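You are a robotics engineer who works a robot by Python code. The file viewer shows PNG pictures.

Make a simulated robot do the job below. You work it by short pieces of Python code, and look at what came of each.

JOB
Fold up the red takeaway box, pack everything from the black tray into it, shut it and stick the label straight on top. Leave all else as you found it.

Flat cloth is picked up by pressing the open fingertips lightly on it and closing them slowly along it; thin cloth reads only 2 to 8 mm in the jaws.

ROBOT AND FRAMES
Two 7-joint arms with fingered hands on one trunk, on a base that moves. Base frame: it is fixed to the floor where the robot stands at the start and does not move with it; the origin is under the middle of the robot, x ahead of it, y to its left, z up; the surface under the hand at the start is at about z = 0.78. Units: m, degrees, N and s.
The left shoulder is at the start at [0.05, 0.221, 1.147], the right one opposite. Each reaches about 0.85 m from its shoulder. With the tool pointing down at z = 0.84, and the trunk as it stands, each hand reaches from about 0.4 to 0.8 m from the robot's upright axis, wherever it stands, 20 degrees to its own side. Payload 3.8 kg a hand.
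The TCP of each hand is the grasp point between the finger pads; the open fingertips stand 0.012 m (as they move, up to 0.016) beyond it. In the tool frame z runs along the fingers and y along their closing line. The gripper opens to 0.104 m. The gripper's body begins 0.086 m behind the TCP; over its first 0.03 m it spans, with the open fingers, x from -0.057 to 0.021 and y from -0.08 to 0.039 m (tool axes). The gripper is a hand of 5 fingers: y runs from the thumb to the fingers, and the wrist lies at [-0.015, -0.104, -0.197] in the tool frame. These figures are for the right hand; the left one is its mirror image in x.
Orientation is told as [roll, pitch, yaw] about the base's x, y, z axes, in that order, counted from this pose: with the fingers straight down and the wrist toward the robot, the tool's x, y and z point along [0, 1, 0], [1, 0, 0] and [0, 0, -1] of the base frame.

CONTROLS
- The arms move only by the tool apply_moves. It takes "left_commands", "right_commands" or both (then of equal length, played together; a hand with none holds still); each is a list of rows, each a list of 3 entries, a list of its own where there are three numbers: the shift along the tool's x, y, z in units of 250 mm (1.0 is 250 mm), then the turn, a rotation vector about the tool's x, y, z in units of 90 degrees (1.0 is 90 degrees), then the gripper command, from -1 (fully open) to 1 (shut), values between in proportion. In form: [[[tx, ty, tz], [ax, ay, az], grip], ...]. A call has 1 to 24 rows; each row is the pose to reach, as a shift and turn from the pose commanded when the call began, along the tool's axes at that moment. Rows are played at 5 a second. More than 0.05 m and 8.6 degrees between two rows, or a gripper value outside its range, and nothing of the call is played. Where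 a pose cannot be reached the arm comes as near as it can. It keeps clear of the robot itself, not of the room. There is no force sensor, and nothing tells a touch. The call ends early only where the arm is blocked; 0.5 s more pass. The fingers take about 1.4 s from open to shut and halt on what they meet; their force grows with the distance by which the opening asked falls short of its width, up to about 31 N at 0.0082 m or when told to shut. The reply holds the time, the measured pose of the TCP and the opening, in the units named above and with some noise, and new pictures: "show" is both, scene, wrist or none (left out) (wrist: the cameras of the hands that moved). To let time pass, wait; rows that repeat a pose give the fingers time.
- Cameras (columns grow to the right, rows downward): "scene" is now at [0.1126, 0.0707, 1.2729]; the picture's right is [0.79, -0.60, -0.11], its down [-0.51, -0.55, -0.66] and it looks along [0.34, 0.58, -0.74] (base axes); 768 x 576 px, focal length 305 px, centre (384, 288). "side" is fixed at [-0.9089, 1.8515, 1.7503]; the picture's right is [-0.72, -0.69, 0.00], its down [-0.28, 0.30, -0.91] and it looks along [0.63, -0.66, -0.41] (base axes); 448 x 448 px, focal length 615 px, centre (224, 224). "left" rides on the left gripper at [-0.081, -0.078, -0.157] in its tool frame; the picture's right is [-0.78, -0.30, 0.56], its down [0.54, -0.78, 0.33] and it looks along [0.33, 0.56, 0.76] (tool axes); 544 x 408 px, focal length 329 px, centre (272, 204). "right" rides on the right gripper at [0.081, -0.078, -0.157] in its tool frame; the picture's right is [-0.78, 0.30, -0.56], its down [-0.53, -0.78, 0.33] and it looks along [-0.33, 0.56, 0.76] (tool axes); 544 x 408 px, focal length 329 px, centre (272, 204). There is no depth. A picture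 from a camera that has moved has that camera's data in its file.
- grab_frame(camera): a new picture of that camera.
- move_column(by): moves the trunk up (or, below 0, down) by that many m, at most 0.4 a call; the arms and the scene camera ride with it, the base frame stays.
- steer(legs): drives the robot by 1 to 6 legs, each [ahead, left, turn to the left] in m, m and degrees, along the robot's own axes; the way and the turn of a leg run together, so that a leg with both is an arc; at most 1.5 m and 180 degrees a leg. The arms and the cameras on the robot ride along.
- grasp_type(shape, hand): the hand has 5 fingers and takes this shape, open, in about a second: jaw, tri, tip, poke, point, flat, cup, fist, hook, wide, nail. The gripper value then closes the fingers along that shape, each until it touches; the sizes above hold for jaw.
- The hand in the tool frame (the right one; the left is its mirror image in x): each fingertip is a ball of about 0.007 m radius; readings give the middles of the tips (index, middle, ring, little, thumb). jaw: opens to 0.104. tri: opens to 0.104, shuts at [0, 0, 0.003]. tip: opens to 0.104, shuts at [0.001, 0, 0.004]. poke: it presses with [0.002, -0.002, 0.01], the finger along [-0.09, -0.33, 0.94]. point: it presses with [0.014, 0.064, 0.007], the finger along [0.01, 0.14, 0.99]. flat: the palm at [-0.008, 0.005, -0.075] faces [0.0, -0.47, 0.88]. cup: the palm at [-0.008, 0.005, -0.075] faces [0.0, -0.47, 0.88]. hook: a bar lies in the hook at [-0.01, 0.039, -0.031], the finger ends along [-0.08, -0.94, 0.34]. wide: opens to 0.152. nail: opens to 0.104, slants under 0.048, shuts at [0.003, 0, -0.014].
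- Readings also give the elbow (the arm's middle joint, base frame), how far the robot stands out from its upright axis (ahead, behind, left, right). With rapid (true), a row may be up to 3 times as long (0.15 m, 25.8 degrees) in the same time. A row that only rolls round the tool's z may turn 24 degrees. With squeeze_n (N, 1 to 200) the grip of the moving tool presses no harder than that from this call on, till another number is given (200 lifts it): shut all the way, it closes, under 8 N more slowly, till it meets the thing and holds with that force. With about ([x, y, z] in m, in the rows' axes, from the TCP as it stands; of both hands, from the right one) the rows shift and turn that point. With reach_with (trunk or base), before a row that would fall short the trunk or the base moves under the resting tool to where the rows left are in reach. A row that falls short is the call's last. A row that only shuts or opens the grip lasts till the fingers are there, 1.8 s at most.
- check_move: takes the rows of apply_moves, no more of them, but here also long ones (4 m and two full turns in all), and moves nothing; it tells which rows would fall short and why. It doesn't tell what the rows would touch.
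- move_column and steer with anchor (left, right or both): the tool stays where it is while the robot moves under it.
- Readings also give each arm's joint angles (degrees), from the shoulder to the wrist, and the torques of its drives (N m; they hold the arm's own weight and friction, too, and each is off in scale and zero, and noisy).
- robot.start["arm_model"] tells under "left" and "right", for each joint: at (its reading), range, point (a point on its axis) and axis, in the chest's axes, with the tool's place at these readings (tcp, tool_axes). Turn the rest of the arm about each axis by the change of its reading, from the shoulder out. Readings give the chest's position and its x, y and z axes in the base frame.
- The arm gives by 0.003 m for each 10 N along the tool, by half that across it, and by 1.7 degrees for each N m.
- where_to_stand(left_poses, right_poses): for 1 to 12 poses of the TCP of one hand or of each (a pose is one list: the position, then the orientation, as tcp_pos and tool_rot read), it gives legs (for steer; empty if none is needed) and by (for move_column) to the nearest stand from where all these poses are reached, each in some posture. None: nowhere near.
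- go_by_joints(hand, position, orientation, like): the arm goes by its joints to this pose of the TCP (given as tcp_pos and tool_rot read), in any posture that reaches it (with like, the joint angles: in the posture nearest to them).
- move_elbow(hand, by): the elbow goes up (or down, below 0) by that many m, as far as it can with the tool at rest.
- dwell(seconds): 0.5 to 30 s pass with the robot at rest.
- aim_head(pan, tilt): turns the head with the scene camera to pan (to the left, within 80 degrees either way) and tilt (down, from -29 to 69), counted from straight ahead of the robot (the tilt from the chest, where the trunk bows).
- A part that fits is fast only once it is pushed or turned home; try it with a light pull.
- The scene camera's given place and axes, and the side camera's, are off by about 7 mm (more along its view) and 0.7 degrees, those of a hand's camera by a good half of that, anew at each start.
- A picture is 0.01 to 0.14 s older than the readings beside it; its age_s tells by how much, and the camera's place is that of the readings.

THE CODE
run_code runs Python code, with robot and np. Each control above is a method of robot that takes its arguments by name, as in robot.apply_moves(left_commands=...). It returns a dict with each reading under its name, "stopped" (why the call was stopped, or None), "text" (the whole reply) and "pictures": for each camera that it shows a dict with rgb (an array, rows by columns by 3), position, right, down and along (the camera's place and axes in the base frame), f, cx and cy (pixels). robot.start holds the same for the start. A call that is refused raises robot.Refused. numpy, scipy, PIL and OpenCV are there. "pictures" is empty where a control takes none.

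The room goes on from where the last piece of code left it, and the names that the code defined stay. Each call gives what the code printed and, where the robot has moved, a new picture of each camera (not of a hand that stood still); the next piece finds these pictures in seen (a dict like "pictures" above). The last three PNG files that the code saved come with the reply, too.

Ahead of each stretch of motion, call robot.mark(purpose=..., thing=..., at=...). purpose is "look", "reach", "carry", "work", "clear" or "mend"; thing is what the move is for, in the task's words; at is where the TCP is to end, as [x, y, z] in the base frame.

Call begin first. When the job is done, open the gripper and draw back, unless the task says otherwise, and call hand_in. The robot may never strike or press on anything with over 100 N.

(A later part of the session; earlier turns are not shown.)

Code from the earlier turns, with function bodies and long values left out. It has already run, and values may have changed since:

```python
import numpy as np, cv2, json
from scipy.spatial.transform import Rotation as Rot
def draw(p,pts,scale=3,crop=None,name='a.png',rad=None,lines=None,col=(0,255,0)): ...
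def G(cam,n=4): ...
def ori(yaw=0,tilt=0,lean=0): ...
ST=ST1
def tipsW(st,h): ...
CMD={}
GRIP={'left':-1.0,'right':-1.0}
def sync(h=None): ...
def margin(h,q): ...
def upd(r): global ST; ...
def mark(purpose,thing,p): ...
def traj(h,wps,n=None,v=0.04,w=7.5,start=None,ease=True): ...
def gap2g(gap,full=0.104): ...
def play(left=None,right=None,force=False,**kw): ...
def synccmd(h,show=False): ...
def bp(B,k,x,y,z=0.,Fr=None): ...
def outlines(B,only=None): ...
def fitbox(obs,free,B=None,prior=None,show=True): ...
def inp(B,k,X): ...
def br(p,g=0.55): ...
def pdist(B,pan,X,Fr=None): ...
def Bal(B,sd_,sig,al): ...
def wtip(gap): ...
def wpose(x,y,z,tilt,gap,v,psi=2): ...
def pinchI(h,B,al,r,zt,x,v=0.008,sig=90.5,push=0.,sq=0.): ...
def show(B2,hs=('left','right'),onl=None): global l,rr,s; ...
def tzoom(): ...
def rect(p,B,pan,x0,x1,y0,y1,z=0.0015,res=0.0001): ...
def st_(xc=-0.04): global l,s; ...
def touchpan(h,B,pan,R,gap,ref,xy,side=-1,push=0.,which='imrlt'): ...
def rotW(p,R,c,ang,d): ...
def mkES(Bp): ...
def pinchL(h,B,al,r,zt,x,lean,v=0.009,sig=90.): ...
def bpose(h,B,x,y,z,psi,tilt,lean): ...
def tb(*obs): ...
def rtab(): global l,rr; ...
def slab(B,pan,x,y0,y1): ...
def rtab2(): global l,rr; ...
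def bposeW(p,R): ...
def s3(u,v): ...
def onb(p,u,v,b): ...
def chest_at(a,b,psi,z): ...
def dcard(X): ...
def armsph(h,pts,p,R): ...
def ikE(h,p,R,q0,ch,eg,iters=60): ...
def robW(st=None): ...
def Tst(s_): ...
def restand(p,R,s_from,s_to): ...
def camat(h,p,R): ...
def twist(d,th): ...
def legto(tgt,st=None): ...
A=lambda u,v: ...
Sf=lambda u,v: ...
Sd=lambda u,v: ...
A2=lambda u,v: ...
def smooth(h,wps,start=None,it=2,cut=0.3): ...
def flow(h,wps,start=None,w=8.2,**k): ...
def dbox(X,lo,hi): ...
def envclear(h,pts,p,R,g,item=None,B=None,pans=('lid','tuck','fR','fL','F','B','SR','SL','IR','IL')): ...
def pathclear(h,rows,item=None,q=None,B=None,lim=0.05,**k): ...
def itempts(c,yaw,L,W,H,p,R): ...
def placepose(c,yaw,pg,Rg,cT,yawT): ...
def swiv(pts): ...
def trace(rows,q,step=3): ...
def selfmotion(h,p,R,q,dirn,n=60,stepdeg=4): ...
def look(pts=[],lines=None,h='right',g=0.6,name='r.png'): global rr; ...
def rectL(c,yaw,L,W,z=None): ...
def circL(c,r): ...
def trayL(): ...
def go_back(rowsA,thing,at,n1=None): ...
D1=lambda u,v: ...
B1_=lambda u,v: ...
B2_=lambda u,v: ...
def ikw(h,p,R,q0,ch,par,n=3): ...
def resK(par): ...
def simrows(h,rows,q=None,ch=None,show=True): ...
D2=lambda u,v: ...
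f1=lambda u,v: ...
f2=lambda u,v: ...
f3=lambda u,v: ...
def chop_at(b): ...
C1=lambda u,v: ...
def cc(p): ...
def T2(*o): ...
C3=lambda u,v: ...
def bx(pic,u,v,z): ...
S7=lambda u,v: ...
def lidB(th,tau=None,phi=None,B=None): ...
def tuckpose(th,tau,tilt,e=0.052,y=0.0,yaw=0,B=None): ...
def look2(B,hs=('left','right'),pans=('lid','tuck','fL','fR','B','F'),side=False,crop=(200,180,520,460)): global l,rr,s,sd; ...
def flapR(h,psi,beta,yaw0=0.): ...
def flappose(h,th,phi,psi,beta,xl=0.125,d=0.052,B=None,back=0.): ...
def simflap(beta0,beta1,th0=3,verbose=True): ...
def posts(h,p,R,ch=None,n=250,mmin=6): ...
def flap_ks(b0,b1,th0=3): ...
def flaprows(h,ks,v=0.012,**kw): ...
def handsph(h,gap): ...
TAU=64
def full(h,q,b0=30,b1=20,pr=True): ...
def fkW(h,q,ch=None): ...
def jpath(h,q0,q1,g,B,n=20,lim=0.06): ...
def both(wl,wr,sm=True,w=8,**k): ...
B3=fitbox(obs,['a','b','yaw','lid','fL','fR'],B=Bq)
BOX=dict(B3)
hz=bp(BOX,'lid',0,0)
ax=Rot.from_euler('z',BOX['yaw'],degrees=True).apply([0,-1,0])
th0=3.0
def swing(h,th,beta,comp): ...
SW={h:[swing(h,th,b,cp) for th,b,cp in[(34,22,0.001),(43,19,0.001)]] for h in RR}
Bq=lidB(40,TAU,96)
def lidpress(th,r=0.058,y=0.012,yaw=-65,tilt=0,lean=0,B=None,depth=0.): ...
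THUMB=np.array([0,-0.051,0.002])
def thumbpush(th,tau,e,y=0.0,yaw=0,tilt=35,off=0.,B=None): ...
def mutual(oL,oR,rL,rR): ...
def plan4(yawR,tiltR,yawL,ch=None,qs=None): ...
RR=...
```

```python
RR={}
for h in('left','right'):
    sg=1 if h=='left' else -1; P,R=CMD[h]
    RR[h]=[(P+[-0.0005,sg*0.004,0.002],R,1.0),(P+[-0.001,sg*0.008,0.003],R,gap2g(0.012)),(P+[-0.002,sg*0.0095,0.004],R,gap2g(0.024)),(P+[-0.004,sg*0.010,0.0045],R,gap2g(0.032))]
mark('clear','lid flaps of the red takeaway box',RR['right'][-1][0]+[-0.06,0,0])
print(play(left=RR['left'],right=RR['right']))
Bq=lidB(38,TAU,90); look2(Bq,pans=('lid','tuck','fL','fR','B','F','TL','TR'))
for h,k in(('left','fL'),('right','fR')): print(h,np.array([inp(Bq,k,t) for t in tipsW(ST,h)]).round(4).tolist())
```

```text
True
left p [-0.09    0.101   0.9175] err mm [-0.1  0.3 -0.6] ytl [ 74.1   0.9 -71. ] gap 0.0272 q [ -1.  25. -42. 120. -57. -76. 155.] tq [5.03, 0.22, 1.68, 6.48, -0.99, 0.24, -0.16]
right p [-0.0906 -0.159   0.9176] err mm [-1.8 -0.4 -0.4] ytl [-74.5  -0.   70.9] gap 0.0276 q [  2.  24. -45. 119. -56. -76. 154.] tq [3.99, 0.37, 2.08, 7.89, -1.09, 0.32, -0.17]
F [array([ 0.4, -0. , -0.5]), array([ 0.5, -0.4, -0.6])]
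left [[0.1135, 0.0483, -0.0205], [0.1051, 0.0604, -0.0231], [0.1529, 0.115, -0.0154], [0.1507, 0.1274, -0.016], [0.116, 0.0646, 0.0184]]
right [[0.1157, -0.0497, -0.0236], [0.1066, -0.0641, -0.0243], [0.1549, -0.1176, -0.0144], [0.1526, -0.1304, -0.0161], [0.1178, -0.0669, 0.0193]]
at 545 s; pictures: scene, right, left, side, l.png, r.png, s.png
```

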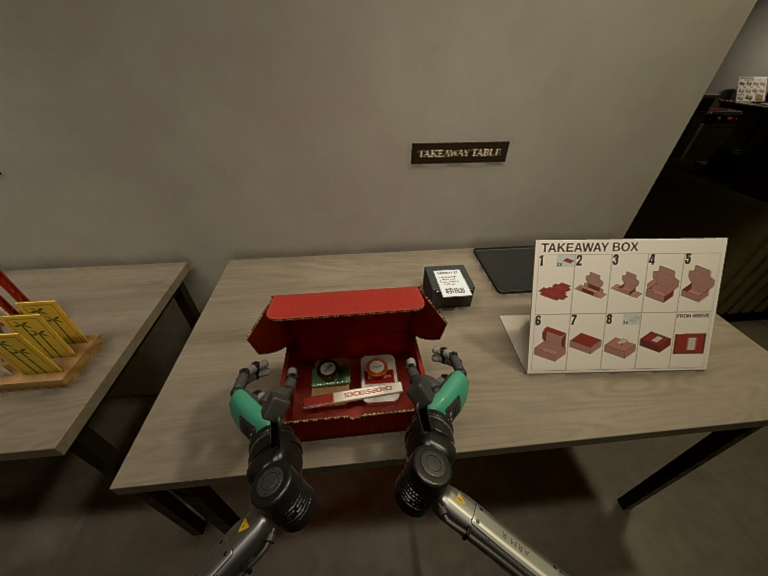

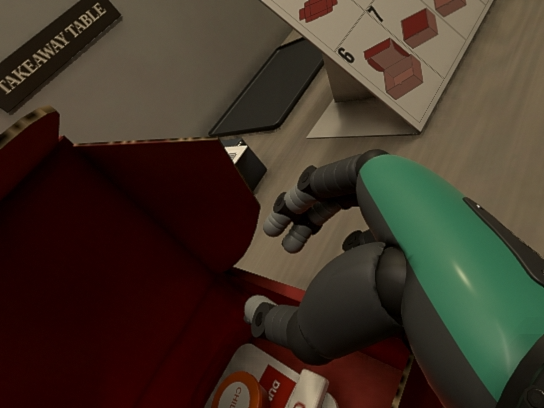

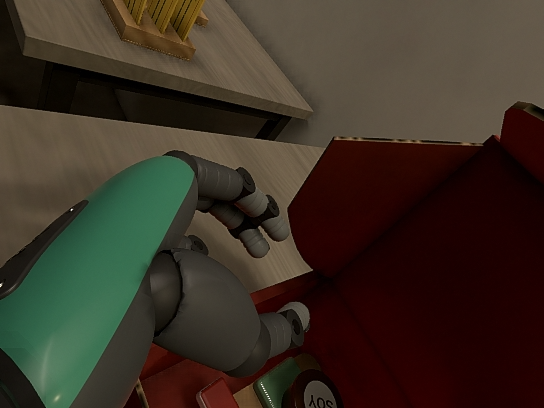

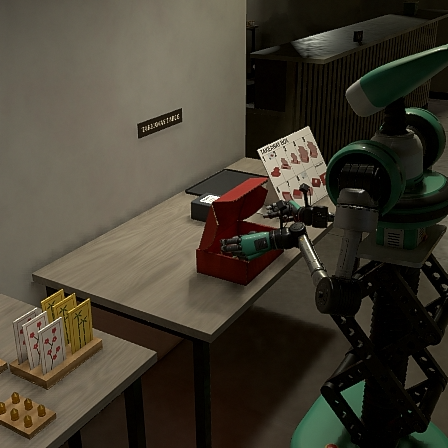

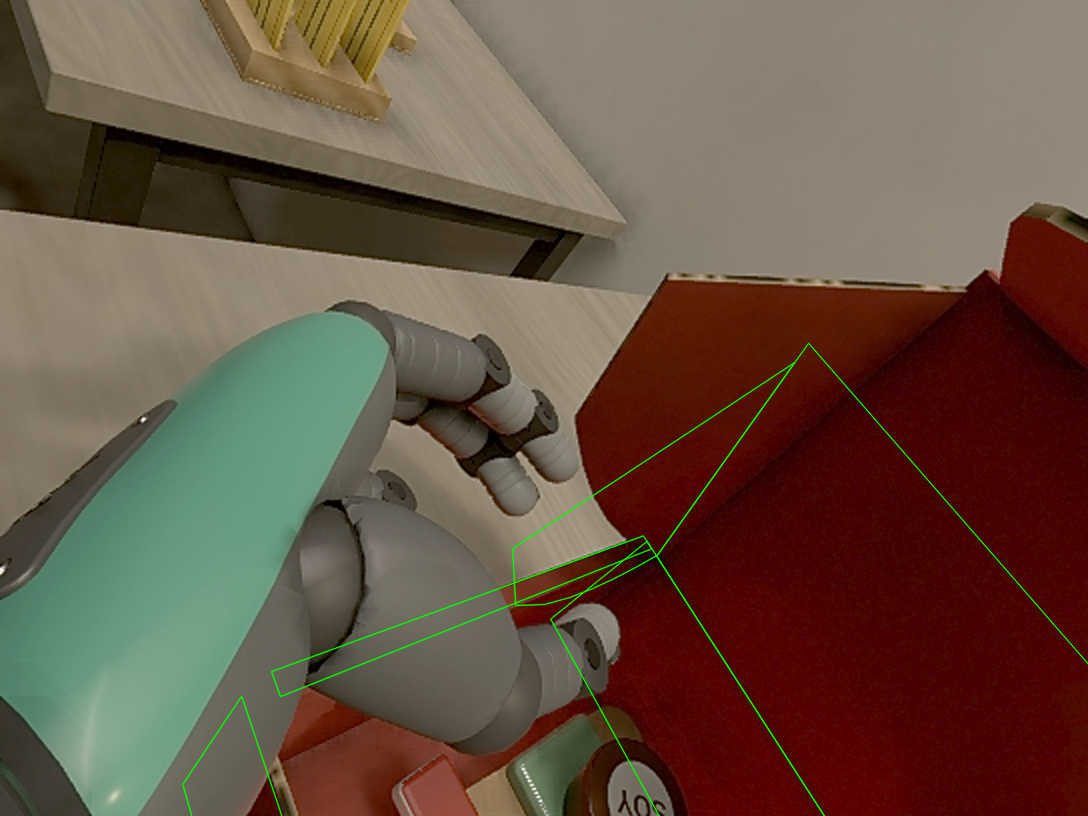

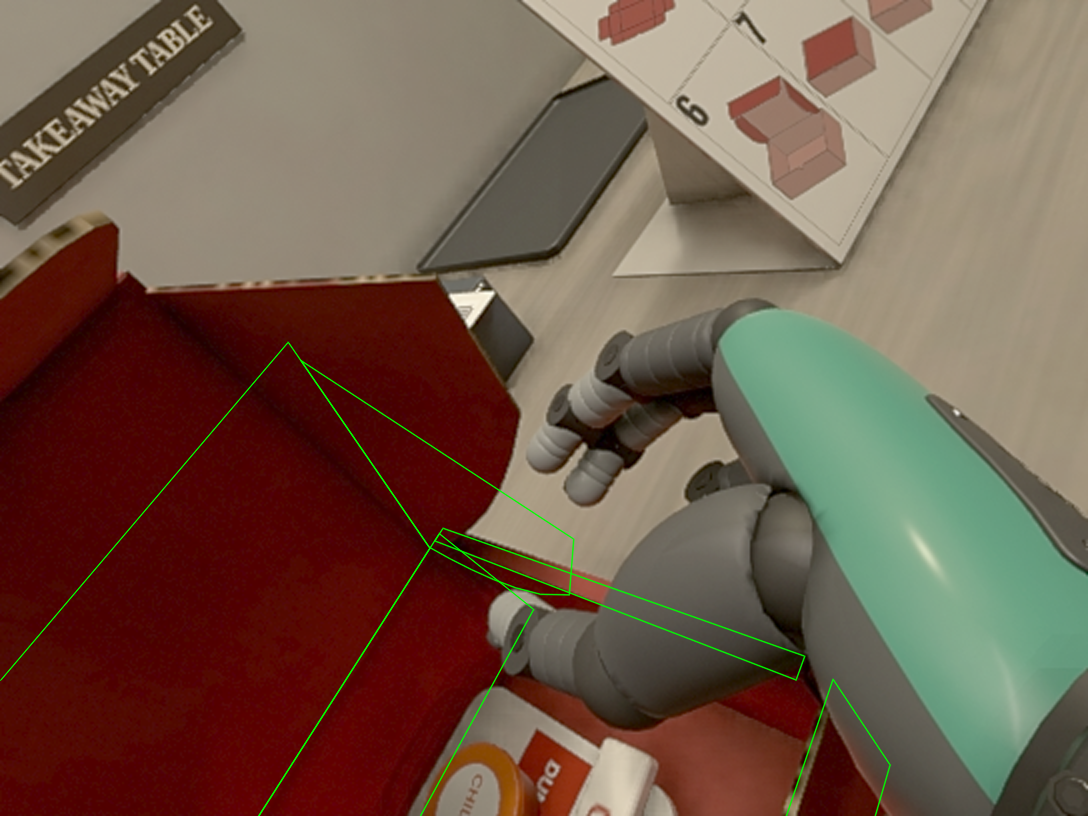

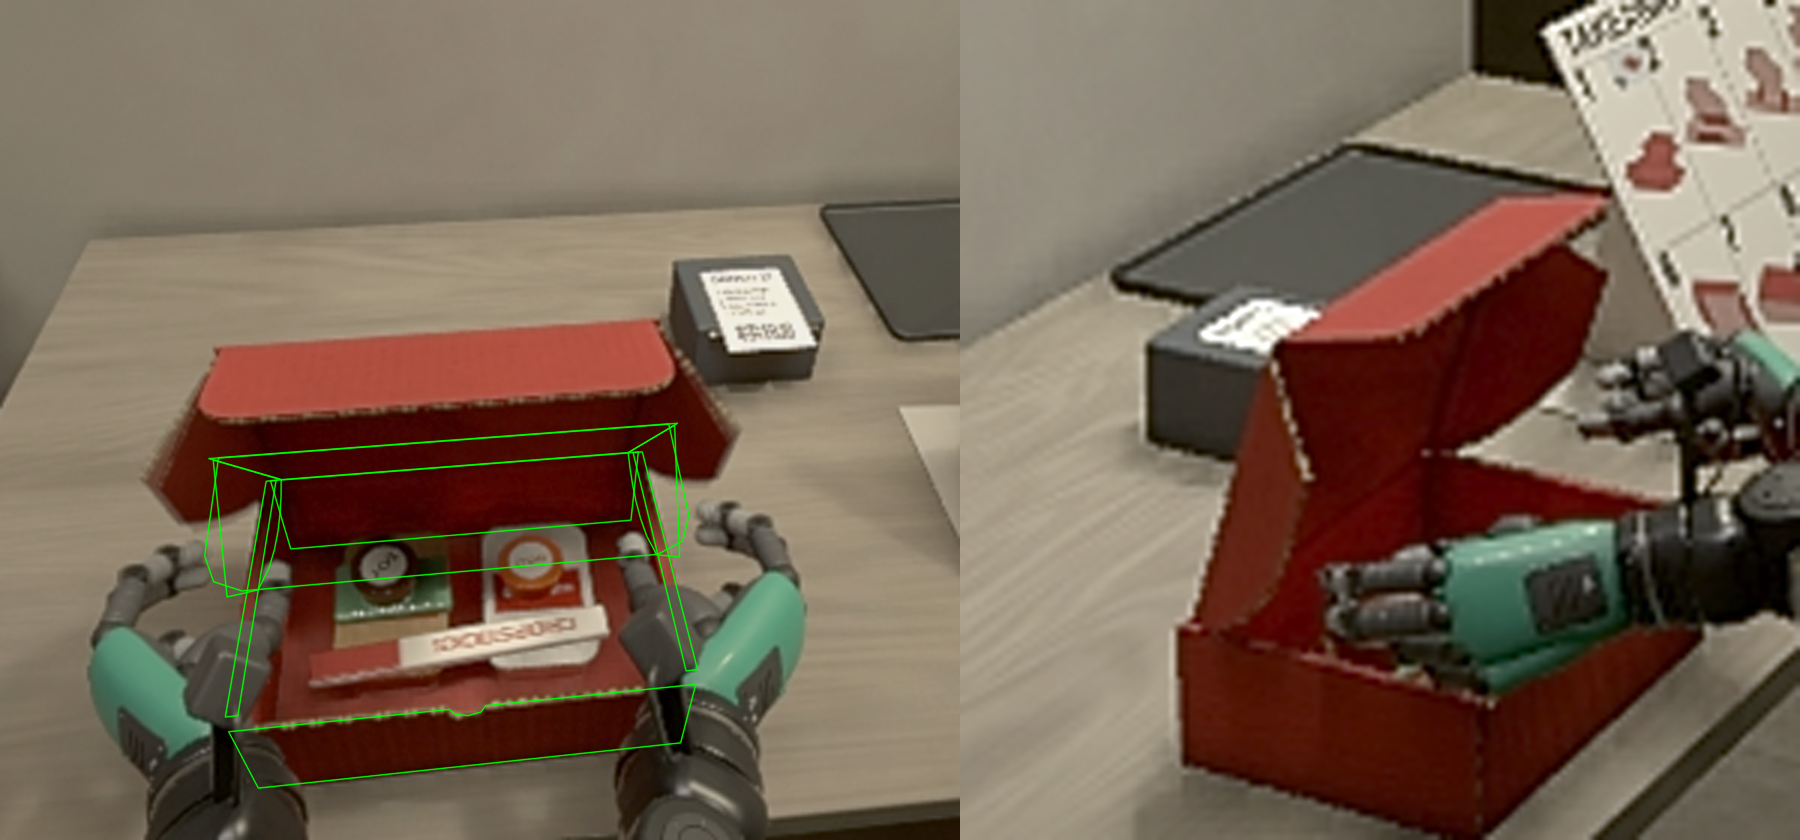

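```python
s=G('scene',6); l=G('left',5); rr=G('right',5)
obs=[(rr,'fR',.1465,-.073,438/2,277/2),(rr,'fR',.075,-.073,520/2,412/2),(rr,'fR',.173,0,148/2,292/2),(rr,'lid',.181,-.127,127/2,273/2),
     (l,'fL',.1465,.073,668/2,276/2),(l,'fL',.075,.073,576/2,416/2),(l,'fL',.173,0,968/2,290/2),(l,'lid',.181,.127,989/2,270/2),
     (s,'F',-.0715,0,200+467/3,180+713/3),(s,'lid',.181,.127,200+214/3,180+348/3),(s,'lid',.181,-.127,200+661/3,180+319/3),(s,'fL',.1465,.073,200+146/3,180+482/3),(s,'fR',.1465,-.073,200+738/3,180+432/3)]
B4=fitbox(obs,['a','b','yaw','lid','fL','fR'],B=lidB(17,TAU,50)); print('theta',B4['lid']+B4['B']-90)
L=outlines(B4,['lid','fL','fR','B','F','TL','TR','tuck'])
draw(br(rr,0.45),[],5,(120,120,320,330),'r.png',lines=L); draw(br(l,0.45),[],5,(230,120,430,330),'l.png',lines=L)
draw(br(s,0.6),[],6,(235,270,465,450),'s.png',lines=L)
```

```text
{'a': -0.0561, 'b': -0.0284, 'yaw': -0.3894, 'lid': 16.4509, 'fL': 51.4663, 'fR': 52.3017} res 4.4 [-1.2 -1.   1.2  1.9 -1.3 -2.1 -2.7 -3.4 -0.9  0.1  0.   2.  -4.1  2.5 -2.3  1.6 -0.3 -0.8  1.3 -1.2  0.8  0.5 -2.  -4.4  2.5 -0.3]
theta 18.36600920821263
at 545 s; pictures: r.png, l.png, s.png
```

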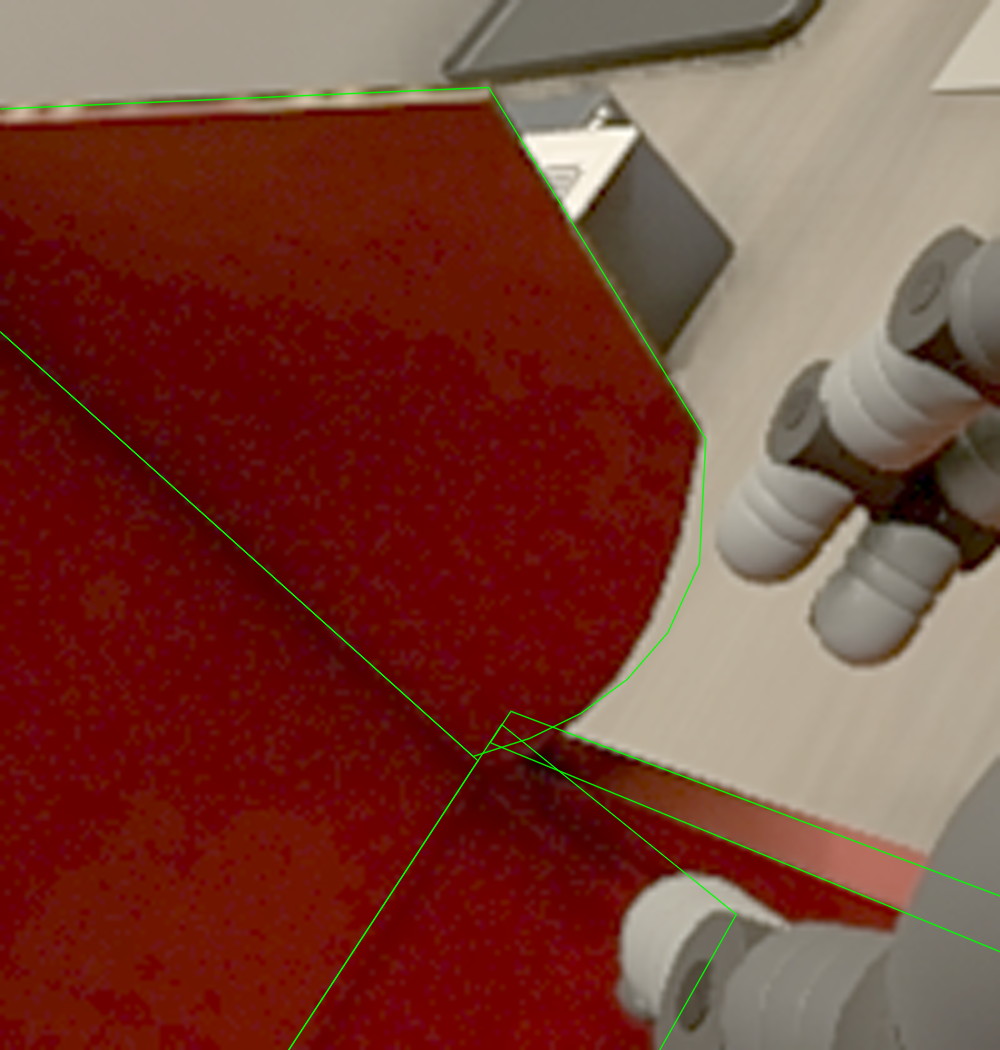

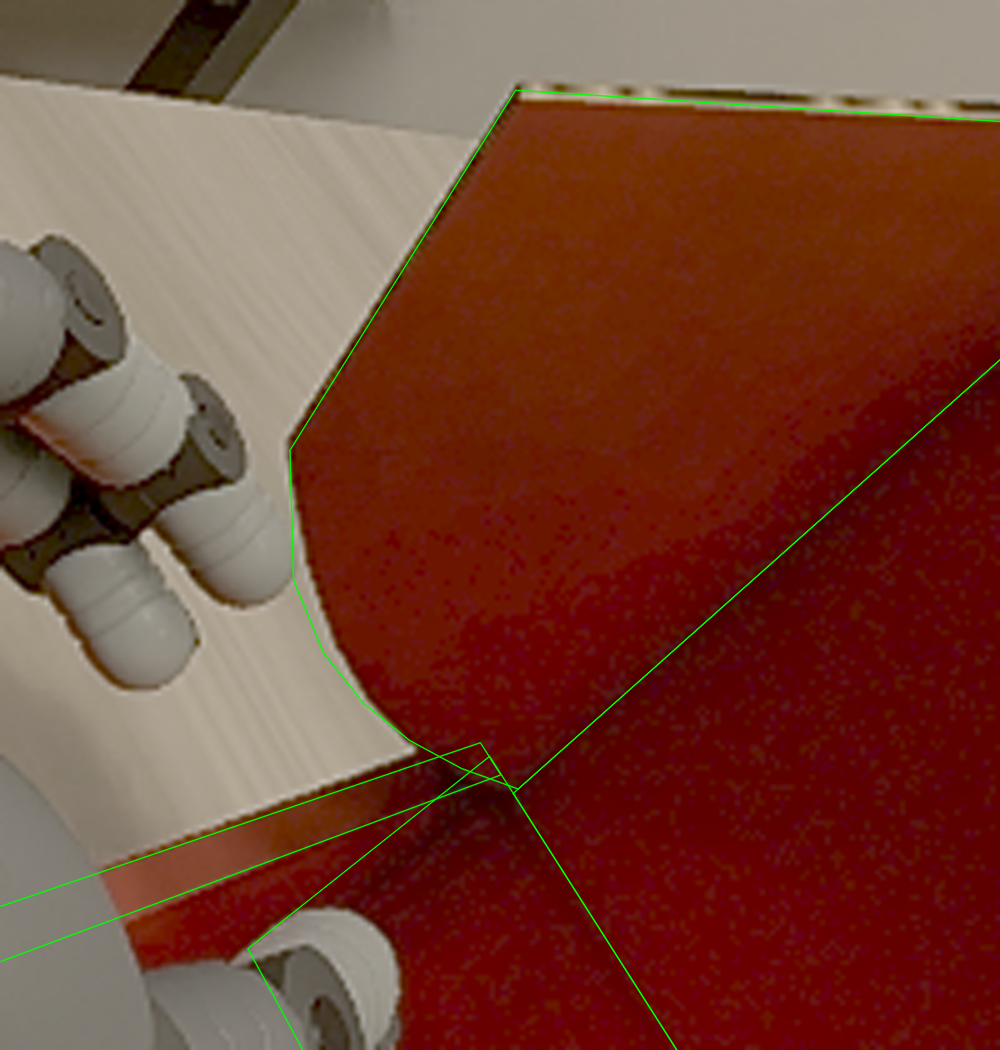

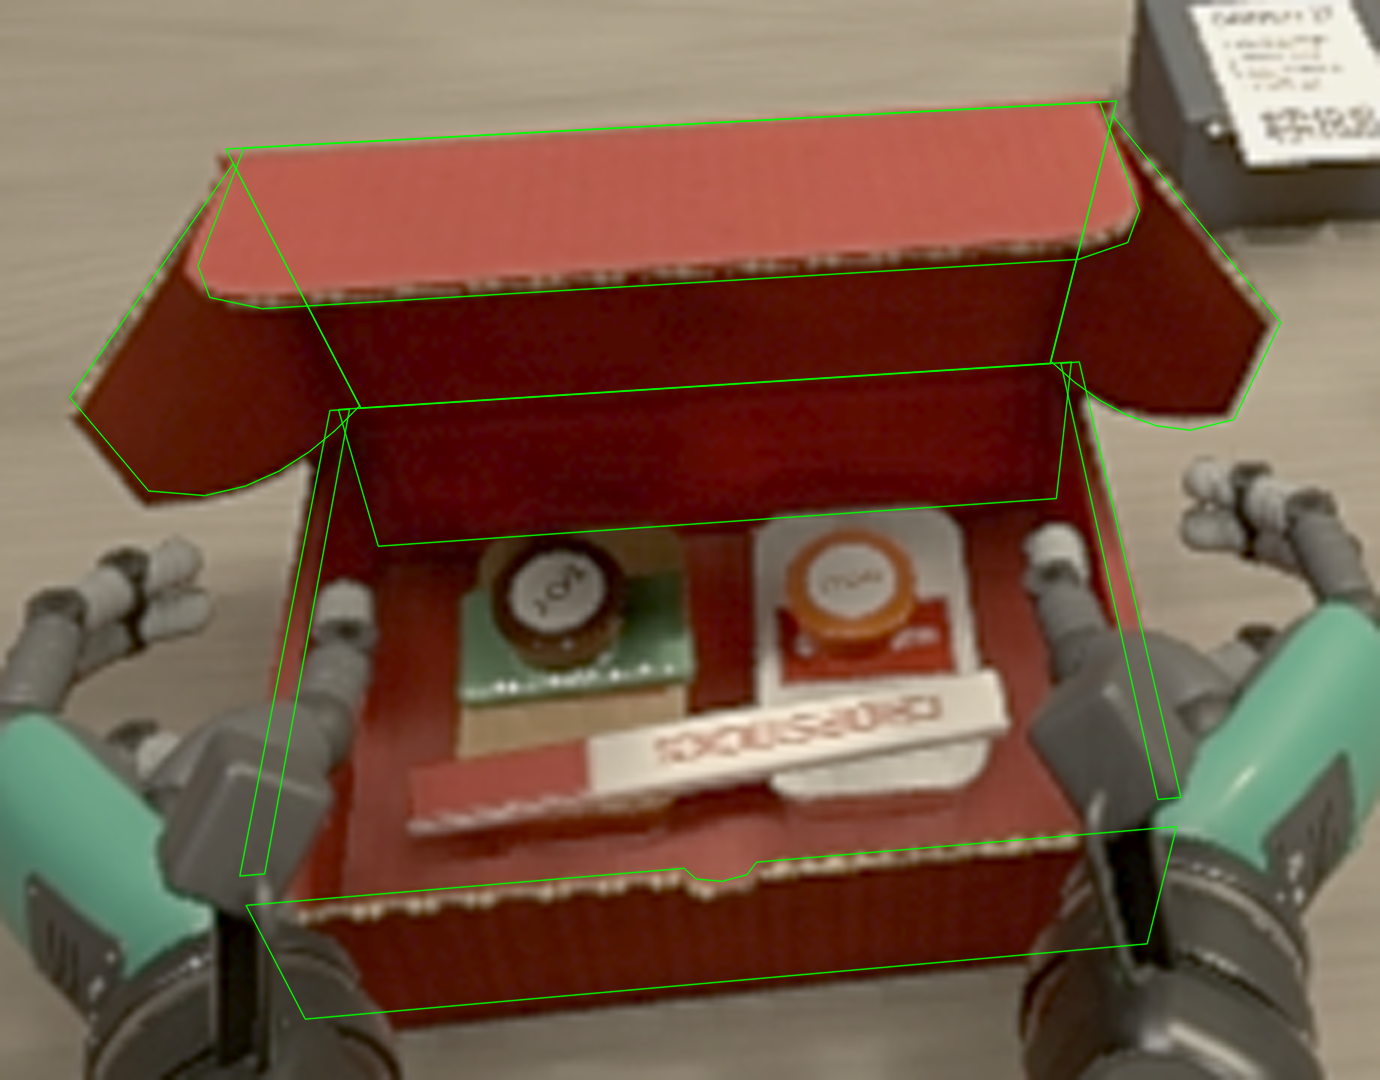

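```python
BOX=dict(B4); BOX['a']=-0.058; BOX['yaw']=0.1; BOX['tuck']=TAU=62
TH0=17.5
def reflap(h):
    pf,Rf=flappose(h,TH0,52,20,26,xl=0.115,d=0.05)
    return pf,Rf
KS2=[(12,68,17,27),(10,99,15,27),(20,99,15,25),(32,99,15,22),(45,99,15,19)]
def chain(h,segs,q,ch,start,Bs):
    O=[];Rw=[]
    for (w,sm),B in zip(segs,Bs):
        rows=flow(h,w,start=start) if sm else traj(h,w,start=start); out=simrows(h,rows,q=q,ch=ch,show=False)
        best={}
        for i,((q_,pts),(p,R,g)) in enumerate(zip(out,rows)):
            for k_,(d,n) in envclear(h,pts,p,R,g,None,B).items():
                if k_ not in best or d<best[k_][0]: best[k_]=(round(float(d),3),n,i)
        ws=[np.linalg.norm(pts[5]-pts[1]) for _,pts in out]; err=max(np.linalg.norm(fkW(h,q_,ch)[0]-r_[0]) for (q_,_),r_ in zip(out,rows))
        q=out[-1][0]; start=rows[-1]; O.append(out); Rw.append(rows)
        print('  ',h,len(rows),'m',round(min(margin(h,x[0]) for x in out)),'err %.3f wr %.2f..%.2f'%(err,min(ws),max(ws)),q.round(0),'el',out[-1][1][3].round(2),{k:v for k,v in best.items() if v[0]<0.018})
    return O,Rw
def lidpress(th,off=0.055,y=0.025,yaw=-80,tilt=0,lean=0,B=None,depth=0.):
    Bq=lidB(th,None,None,B); R=ori(Bq['yaw']+yaw,tilt,lean); r=off/np.sin(np.radians(th))
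    return bp(Bq,'lid',r,y,-0.0085+depth)-R@[-0.008,0.006,0.004],R
def segs(h,yawL=-80,yawR=5,tiltR=32):
    sg=1 if h=='left' else -1; pf,Rf=reflap(h)
    S=[([(pf,Rf,gap2g(0.035),0.02)],False),([flappose(h,*k,xl=0.113,d=0.05)+(1,0.01) for k in KS2],False)]
    P,R=flappose(h,43,90,15,19,xl=0.115,d=0.05)
    w=[(P,R,gap2g(0.026),0.004),(P+[-0.046,sg*0.010,0.002],R,gap2g(0.028),0.018)]
    if h=='left':
        p1,R1=lidpress(42,yaw=yawL,depth=-0.012)
        w+=[(P+[-0.045,0.075,0.025],ori(55,0,-58),gap2g(0.02),0.04),(np.array([-0.01,0.18,0.975]),ori(0,0,-25),1,0.045),(p1+[0.012,0.06,0.025],ori(yawL+25,0,-8),1,0.04),(p1,R1,1,0.025)]
        S+=[(w,True),([lidpress(t,yaw=yawL)+(1,0.01) for t in(50,60,72)],False)]
    else:
        p1,R1=thumbpush(43,TAU,0.06,yaw=yawR,tilt=tiltR,off=0.018)
        w+=[(P+[-0.055,-0.06,0.04],ori(-62,4,62),gap2g(0.04),0.04),(P+[-0.04,-0.05,0.125],ori(-35,15,38),gap2g(0.07),0.04),(p1+[0.0,-0.06,0.012],ori(-10,tiltR-4,12),gap2g(0.085),0.045),(p1,R1,gap2g(0.088),0.035)]
        S+=[(w,True),([thumbpush(*k,yaw=yawR,tilt=tiltR)+(gap2g(0.088),0.01) for k in[(50,64,.062),(54,82,.06),(59,108,.056),(70,108,.05)]],False)]
    return S
a0,b0,ps0=robW(); z0=ST['chest position'][2]
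for da,dz in[(-0.06,0),(0,0.07),(-0.04,0.05)]:
    print(da,dz); ch=chest_at(a0+da,b0,ps0,z0+dz); res={}
    for h in('left','right'):
        st=(CMD[h][0]+[da,0,dz],CMD[h][1],GRIP[h])
        res[h]=chain(h,segs(h),np.array(ST[h+'_joint angles']),ch,st,[lidB(TH0,TAU,52),lidB(0,TAU,0),lidB(42,TAU,90),lidB(70,108,90)])
    print('   mutual',[mutual(res['left'][0][k][-1:],res['right'][0][k][-1:],res['left'][1][k][-1:],res['right'][1][k][-1:]) for k in(2,3)])
```

```text
-0.06 0
   left 7 m 19 err 0.000 wr 0.36..0.39 [ 16.  25. -33. 114. -32. -72. 135.] el [-0.5   0.3   0.96] {'fL': (-0.006, 'i0', 4)}
   left 14 m 17 err 0.000 wr 0.39..0.41 [ 10.  20. -42. 108. -53. -73. 155.] el [-0.53  0.27  0.94] {'SL': (0.015, 'l2', 13)}
   left 25 m 15 err 0.000 wr 0.32..0.59 [ 73.  16. -60.  49.  89. -72. -56.] el [-0.31  0.24  1.13] {'lid': (0.014, 'i0', 24), 'fL': (-0.005, 'i0', 0), 'SL': (0.017, 'l2', 0)}
   left 7 m 39 err 0.000 wr 0.58..0.59 [ 68.  17. -61.  51.  88. -68. -57.] el [-0.32  0.25  1.11] {'lid': (-0.001, 'i0', 6)}
   right 7 m 19 err 0.000 wr 0.37..0.40 [ 18.  24. -36. 112. -32. -72. 136.] el [-0.5  -0.36  0.96] {'fR': (-0.006, 'i0', 4)}
   right 14 m 17 err 0.000 wr 0.40..0.42 [ 12.  19. -45. 106. -52. -73. 155.] el [-0.53 -0.33  0.94] {'SR': (0.015, 'l2', 13)}
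   right 17 m 7 err 0.000 wr 0.28..0.42 [ 51.  26. -65. 123.  -7. -85.  65.] el [-0.38 -0.36  1.04] {'tuck': (0.015, 't0', 16), 'fR': (-0.005, 'i0', 0), 'SR': (0.017, 'l2', 0)}
   right 15 m 21 err 0.000 wr 0.35..0.40 [ 42.  28. -73. 110. -22. -71.  77.] el [-0.42 -0.36  1.01] {'lid': (0.008, 'r1', 14), 'tuck': (-0.002, 't0', 11), 'F': (0.009, 't0', 14)}
   mutual [(np.float64(0.04), 0, (np.int64(19), np.int64(23))), (np.float64(0.026), 0, (np.int64(23), np.int64(26)))]
0 0.07
   left 5 m 17 err 0.000 wr 0.38..0.40 [  3.  29. -38. 112. -40. -68. 148.] el [-0.5   0.31  1.03] {'fL': (-0.007, 'i1', 1)}
   left 14 m 4 err 0.000 wr 0.40..0.44 [ -0.  22. -47. 102. -61. -71. 168.] el [-0.52  0.28  1.01] {'SL': (0.015, 'l2', 13)}
   left 25 m 4 err 0.000 wr 0.34..0.56 [ 64.  24. -72.  62.  95. -60. -53.] el [-0.28  0.28  1.18] {'lid': (0.014, 'i0', 24), 'fL': (-0.005, 'i0', 0), 'SL': (0.017, 'l2', 0)}
   left 7 m 46 err 0.000 wr 0.56..0.57 [ 60.  23. -73.  61.  94. -55. -56.] el [-0.29  0.28  1.16] {'lid': (-0.001, 'i0', 6)}
   right 4 m 18 err 0.000 wr 0.38..0.40 [  6.  28. -40. 111. -40. -68. 148.] el [-0.5  -0.37  1.03] {'fR': (-0.006, 'm0', 1)}
   right 14 m 4 err 0.000 wr 0.40..0.44 [  2.  21. -49. 100. -61. -72. 168.] el [-0.52 -0.34  1.01] {'SR': (0.015, 'l2', 13)}
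   right 17 m 4 err 0.000 wr 0.28..0.44 [ 34.  28. -69. 125. -21. -82.  69.] el [-0.39 -0.37  1.08] {'tuck': (0.015, 't0', 16), 'fR': (-0.005, 'i0', 0), 'SR': (0.017, 'l2', 0)}
   right 15 m 20 err 0.000 wr 0.34..0.42 [ 28.  27. -76. 107. -35. -68.  84.] el [-0.41 -0.36  1.06] {'lid': (0.008, 'r1', 14), 'tuck': (-0.002, 't0', 11), 'F': (0.009, 't0', 14)}
   mutual [(np.float64(0.04), 0, (np.int64(19), np.int64(23))), (np.float64(0.026), 0, (np.int64(23), np.int64(26)))]
-0.04 0.05
   left 6 m 18 err 0.000 wr 0.38..0.41 [ 10.  26. -36. 108. -36. -67. 144.] el [-0.51  0.3   1.01] {'fL': (-0.005, 'i0', 3)}
   left 14 m 8 err 0.000 wr 0.41..0.44 [  5.  20. -45. 100. -57. -70. 164.] el [-0.53  0.27  0.99] {'SL': (0.015, 'l2', 13)}
   left 25 m 8 err 0.000 wr 0.35..0.59 [ 69.  17. -68.  48.  96. -65. -59.] el [-0.3   0.24  1.17] {'lid': (0.014, 'i0', 24), 'fL': (-0.005, 'i0', 0), 'SL': (0.017, 'l2', 0)}
   left 7 m 39 err 0.000 wr 0.59..0.59 [ 64.  16. -69.  47.  95. -61. -62.] el [-0.31  0.24  1.15] {'lid': (-0.001, 'i0', 6)}
   right 6 m 18 err 0.000 wr 0.38..0.42 [ 12.  25. -39. 107. -36. -67. 144.] el [-0.51 -0.36  1.01] {'fR': (-0.005, 'i0', 3)}
   right 14 m 8 err 0.000 wr 0.42..0.45 [  7.  19. -47.  99. -57. -70. 164.] el [-0.53 -0.33  0.99] {'SR': (0.015, 'l2', 13)}
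   right 17 m 8 err 0.000 wr 0.30..0.45 [ 41.  27. -67. 121. -15. -80.  68.] el [-0.4  -0.36  1.07] {'tuck': (0.015, 't0', 16), 'fR': (-0.005, 'i0', 0), 'SR': (0.017, 'l2', 0)}
   right 15 m 24 err 0.000 wr 0.36..0.43 [ 34.  26. -75. 104. -29. -67.  82.] el [-0.43 -0.36  1.05] {'lid': (0.008, 'r1', 14), 'tuck': (-0.002, 't0', 11), 'F': (0.009, 't0', 14)}
   mutual [(np.float64(0.04), 0, (np.int64(19), np.int64(23))), (np.float64(0.026), 0, (np.int64(23), np.int64(26)))]
at 545 s; pictures: none, as the robot has not moved
```

```python
mark('mend','lid flaps of the red takeaway box',reflap('right')[0])
r=upd(robot.steer(legs=[[-0.06,0,0]])); print(robW())
sync(); synccmd('left',True); synccmd('right',True)
Bq=lidB(TH0,TAU,52); look2(Bq,pans=('lid','tuck','fL','fR','B','F','TL','TR'))
```

```text
(np.float64(-0.6193716757263481), np.float64(-0.03194735838029726), np.float64(-0.8171450669223219))
left cmd shift mm [-0.4  1.2 -0.1] [ 75.2   0.1 -70.8] rms 0.00039
right cmd shift mm [-0.5  0.3 -0.2] [-74.8  -0.1  70.9] rms 0.0005
left p [-0.1509  0.1016  0.9182] err mm [ 0.4 -1.2  0.1] ytl [ 74.5   0.6 -71. ] gap 0.0342 q [ -1.  25. -42. 120. -57. -76. 155.] tq [5.31, 0.04, 1.94, 6.45, -1.01, 0.2, -0.13]
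right p [-0.1492 -0.1574  0.9181] err mm [ 0.5 -0.3  0.2] ytl [-74.5   0.   70.8] gap 0.0329 q [  2.  24. -45. 119. -56. -76. 154.] tq [4.56, 0.58, 2.05, 7.44, -0.97, 0.39, -0.19]
F [array([-0.2, -0.3, -0.5]), array([-1.2, -0.5,  0.3])]
at 547 s; pictures: scene, right, left, side, l.png, r.png, s.png
```

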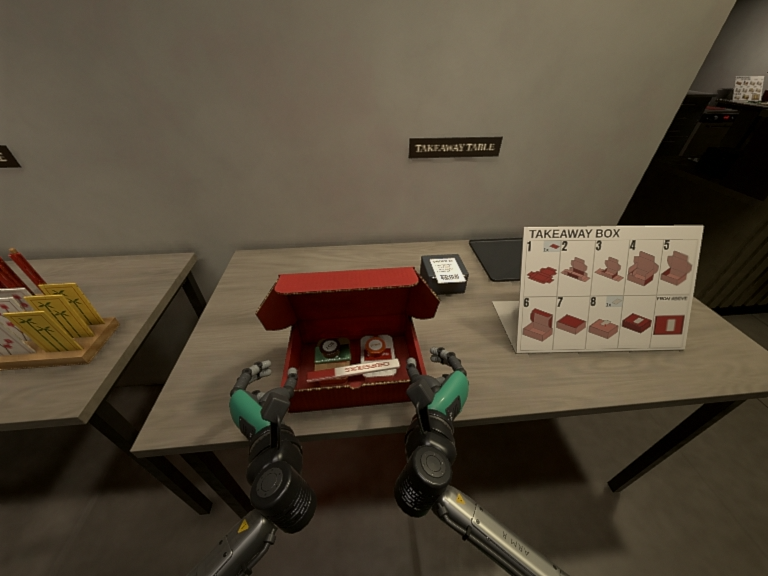

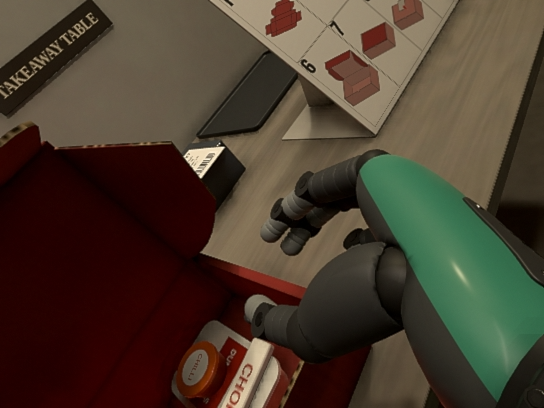

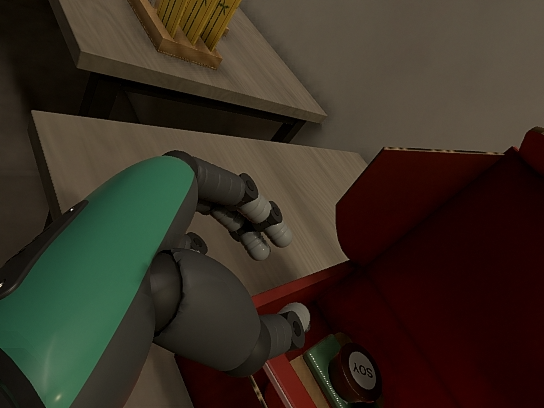

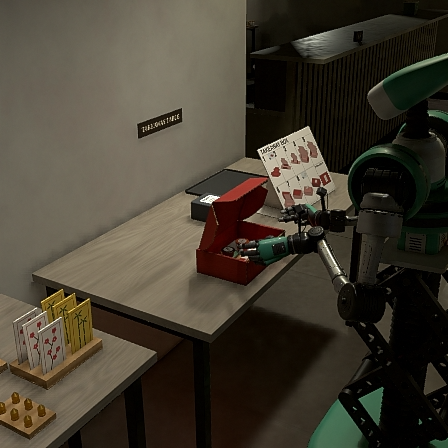

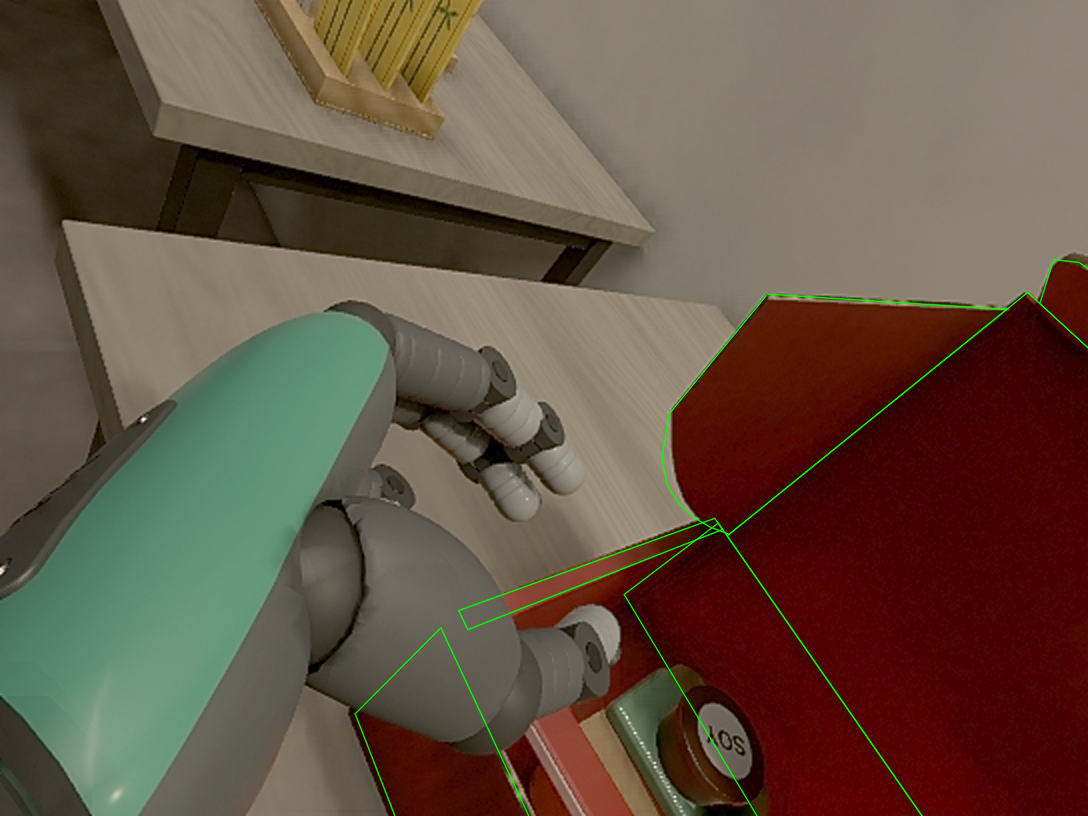

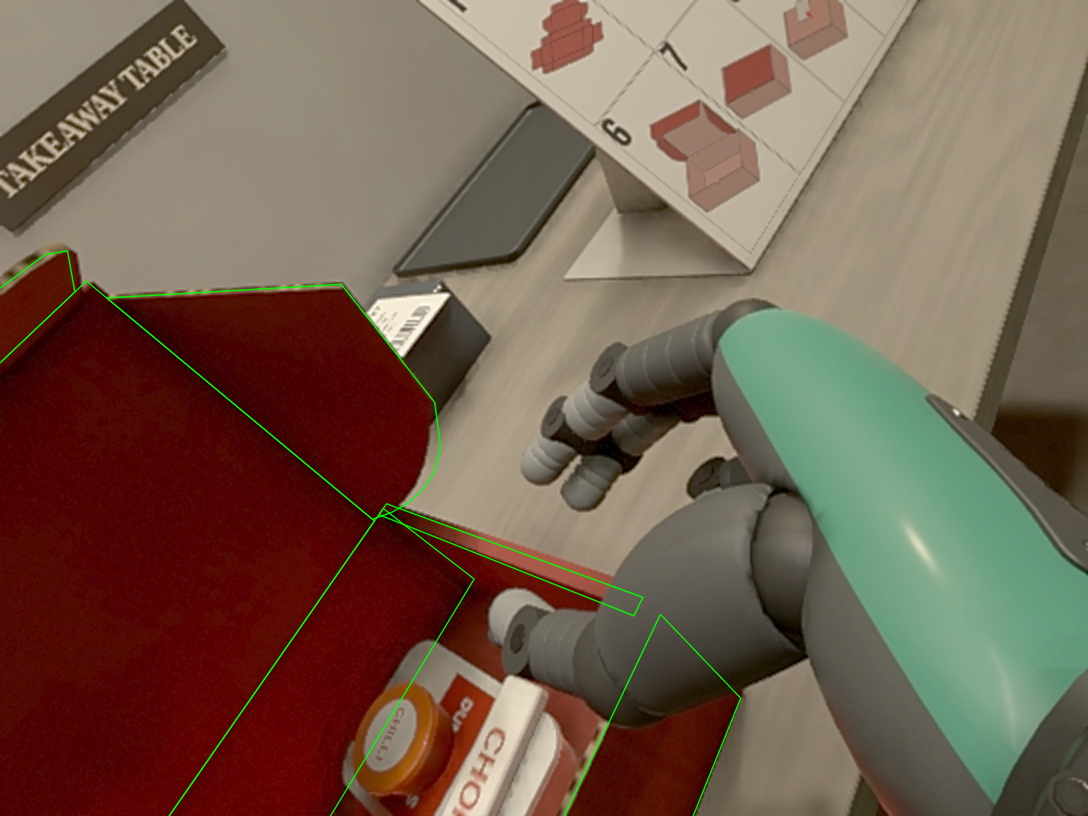

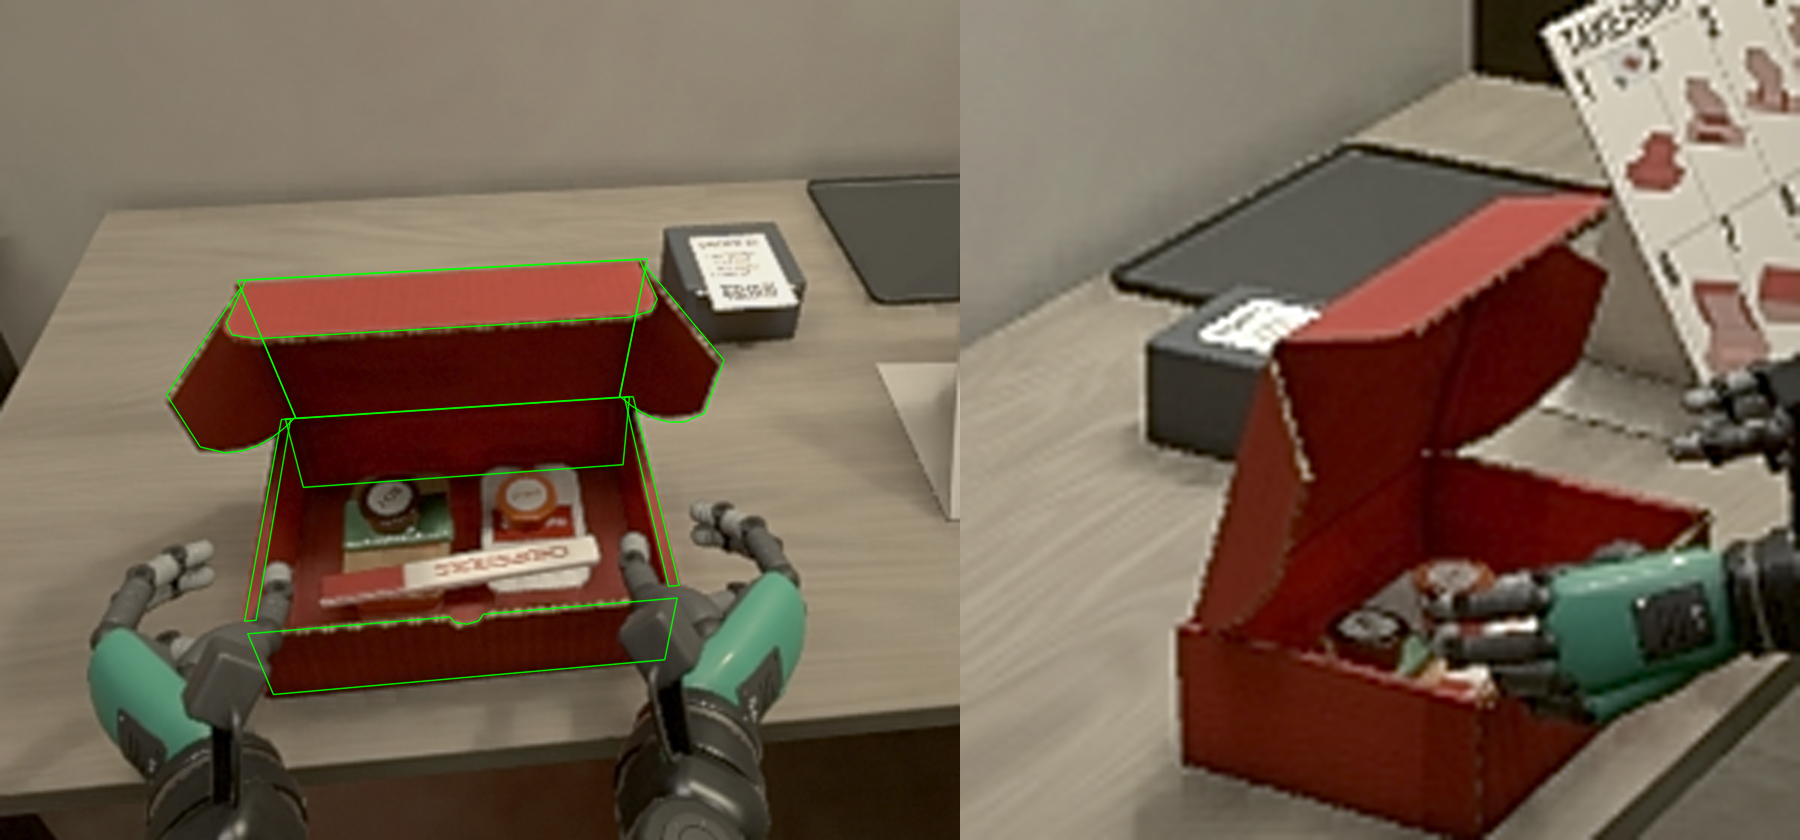

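```python
W={}
for h in('left','right'):
    pf,Rf=reflap(h); pw=flappose(h,TH0,52,20,26,xl=0.115,d=0.098)[0]
    W[h]=[(pw,Rf,gap2g(0.036),0.025),(pf,Rf,None,0.016)]
RR=both(W['left'],W['right'])
for h in RR: pathclear(h,RR[h],B=lidB(TH0,TAU,52),lim=0.03)
ok=play(left=RR['left'],right=RR['right'],squeeze_n=26)
for h,k in(('left','fL'),('right','fR')): print(h,np.array([inp(Bq,k,t) for t in tipsW(ST,h)])[[0,1,4]].round(4).tolist())
if ok:
    mark('work','lid flaps of the red takeaway box',flappose('right',9,99,15,27,xl=0.115,d=0.05)[0])
    for h in('left','right'):
        P,R=CMD[h]; RR[h]=[(P,R,1.0)]+traj(h,[flappose(h,*k,xl=0.115,d=0.05)+(1,0.007) for k in[(12,58,19,27),(9,76,16,27),(9,99,15,27)]],start=(P,R,1),n=10)
    print(len(RR['left']),len(RR['right']),play(left=RR['left'],right=RR['right']))
Bq=lidB(9,TAU,96); look2(Bq,pans=('lid','tuck','fL','fR','B','F','TL','TR'))
```

```text
left 9 rows worst [0. 0.] margin 19 q [ 16.  26. -33. 114. -31. -72. 136.] elbow [-0.5   0.3   0.96]
   wrist 0.36..0.39 max dq 6 {'fL': (0.012, 'm0', 7)}
right 9 rows worst [0. 0.] margin 19 q [ 19.  24. -36. 112. -32. -72. 136.] elbow [-0.5  -0.36  0.96]
   wrist 0.36..0.40 max dq 6 {'fR': (0.012, 'm0', 7)}
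left [[0.1184, 0.0499, -0.0263], [0.1056, 0.0616, -0.0214], [0.1179, 0.0401, 0.0246]]
right [[0.1195, -0.0508, -0.0264], [0.1069, -0.0606, -0.0217], [0.1192, -0.041, 0.023]]
11 11 True
left p [-0.0384  0.0963  0.9691] err mm [-0.1  4.8 -2.6] ytl [ 75.6   0.7 -62.6] gap 0.0 q [ 21.  16. -38. 108. -38. -81. 136.] tq [11.15, -6.19, -2.25, 8.89, 0.17, 3.01, -0.21]
right p [-0.037  -0.1527  0.9712] err mm [ 0.9 -4.5 -0.5] ytl [-75.3   0.7  62.7] gap 0.0 q [ 23.  14. -40. 106. -38. -81. 136.] tq [9.76, -6.64, -1.98, 9.17, 0.19, 2.54, -0.38]
F [array([-1.4, 12.2, -2.8]), array([  0.1, -11.4,  -1.3])]
at 553 s; pictures: scene, right, left, side, l.png, r.png, s.png
```

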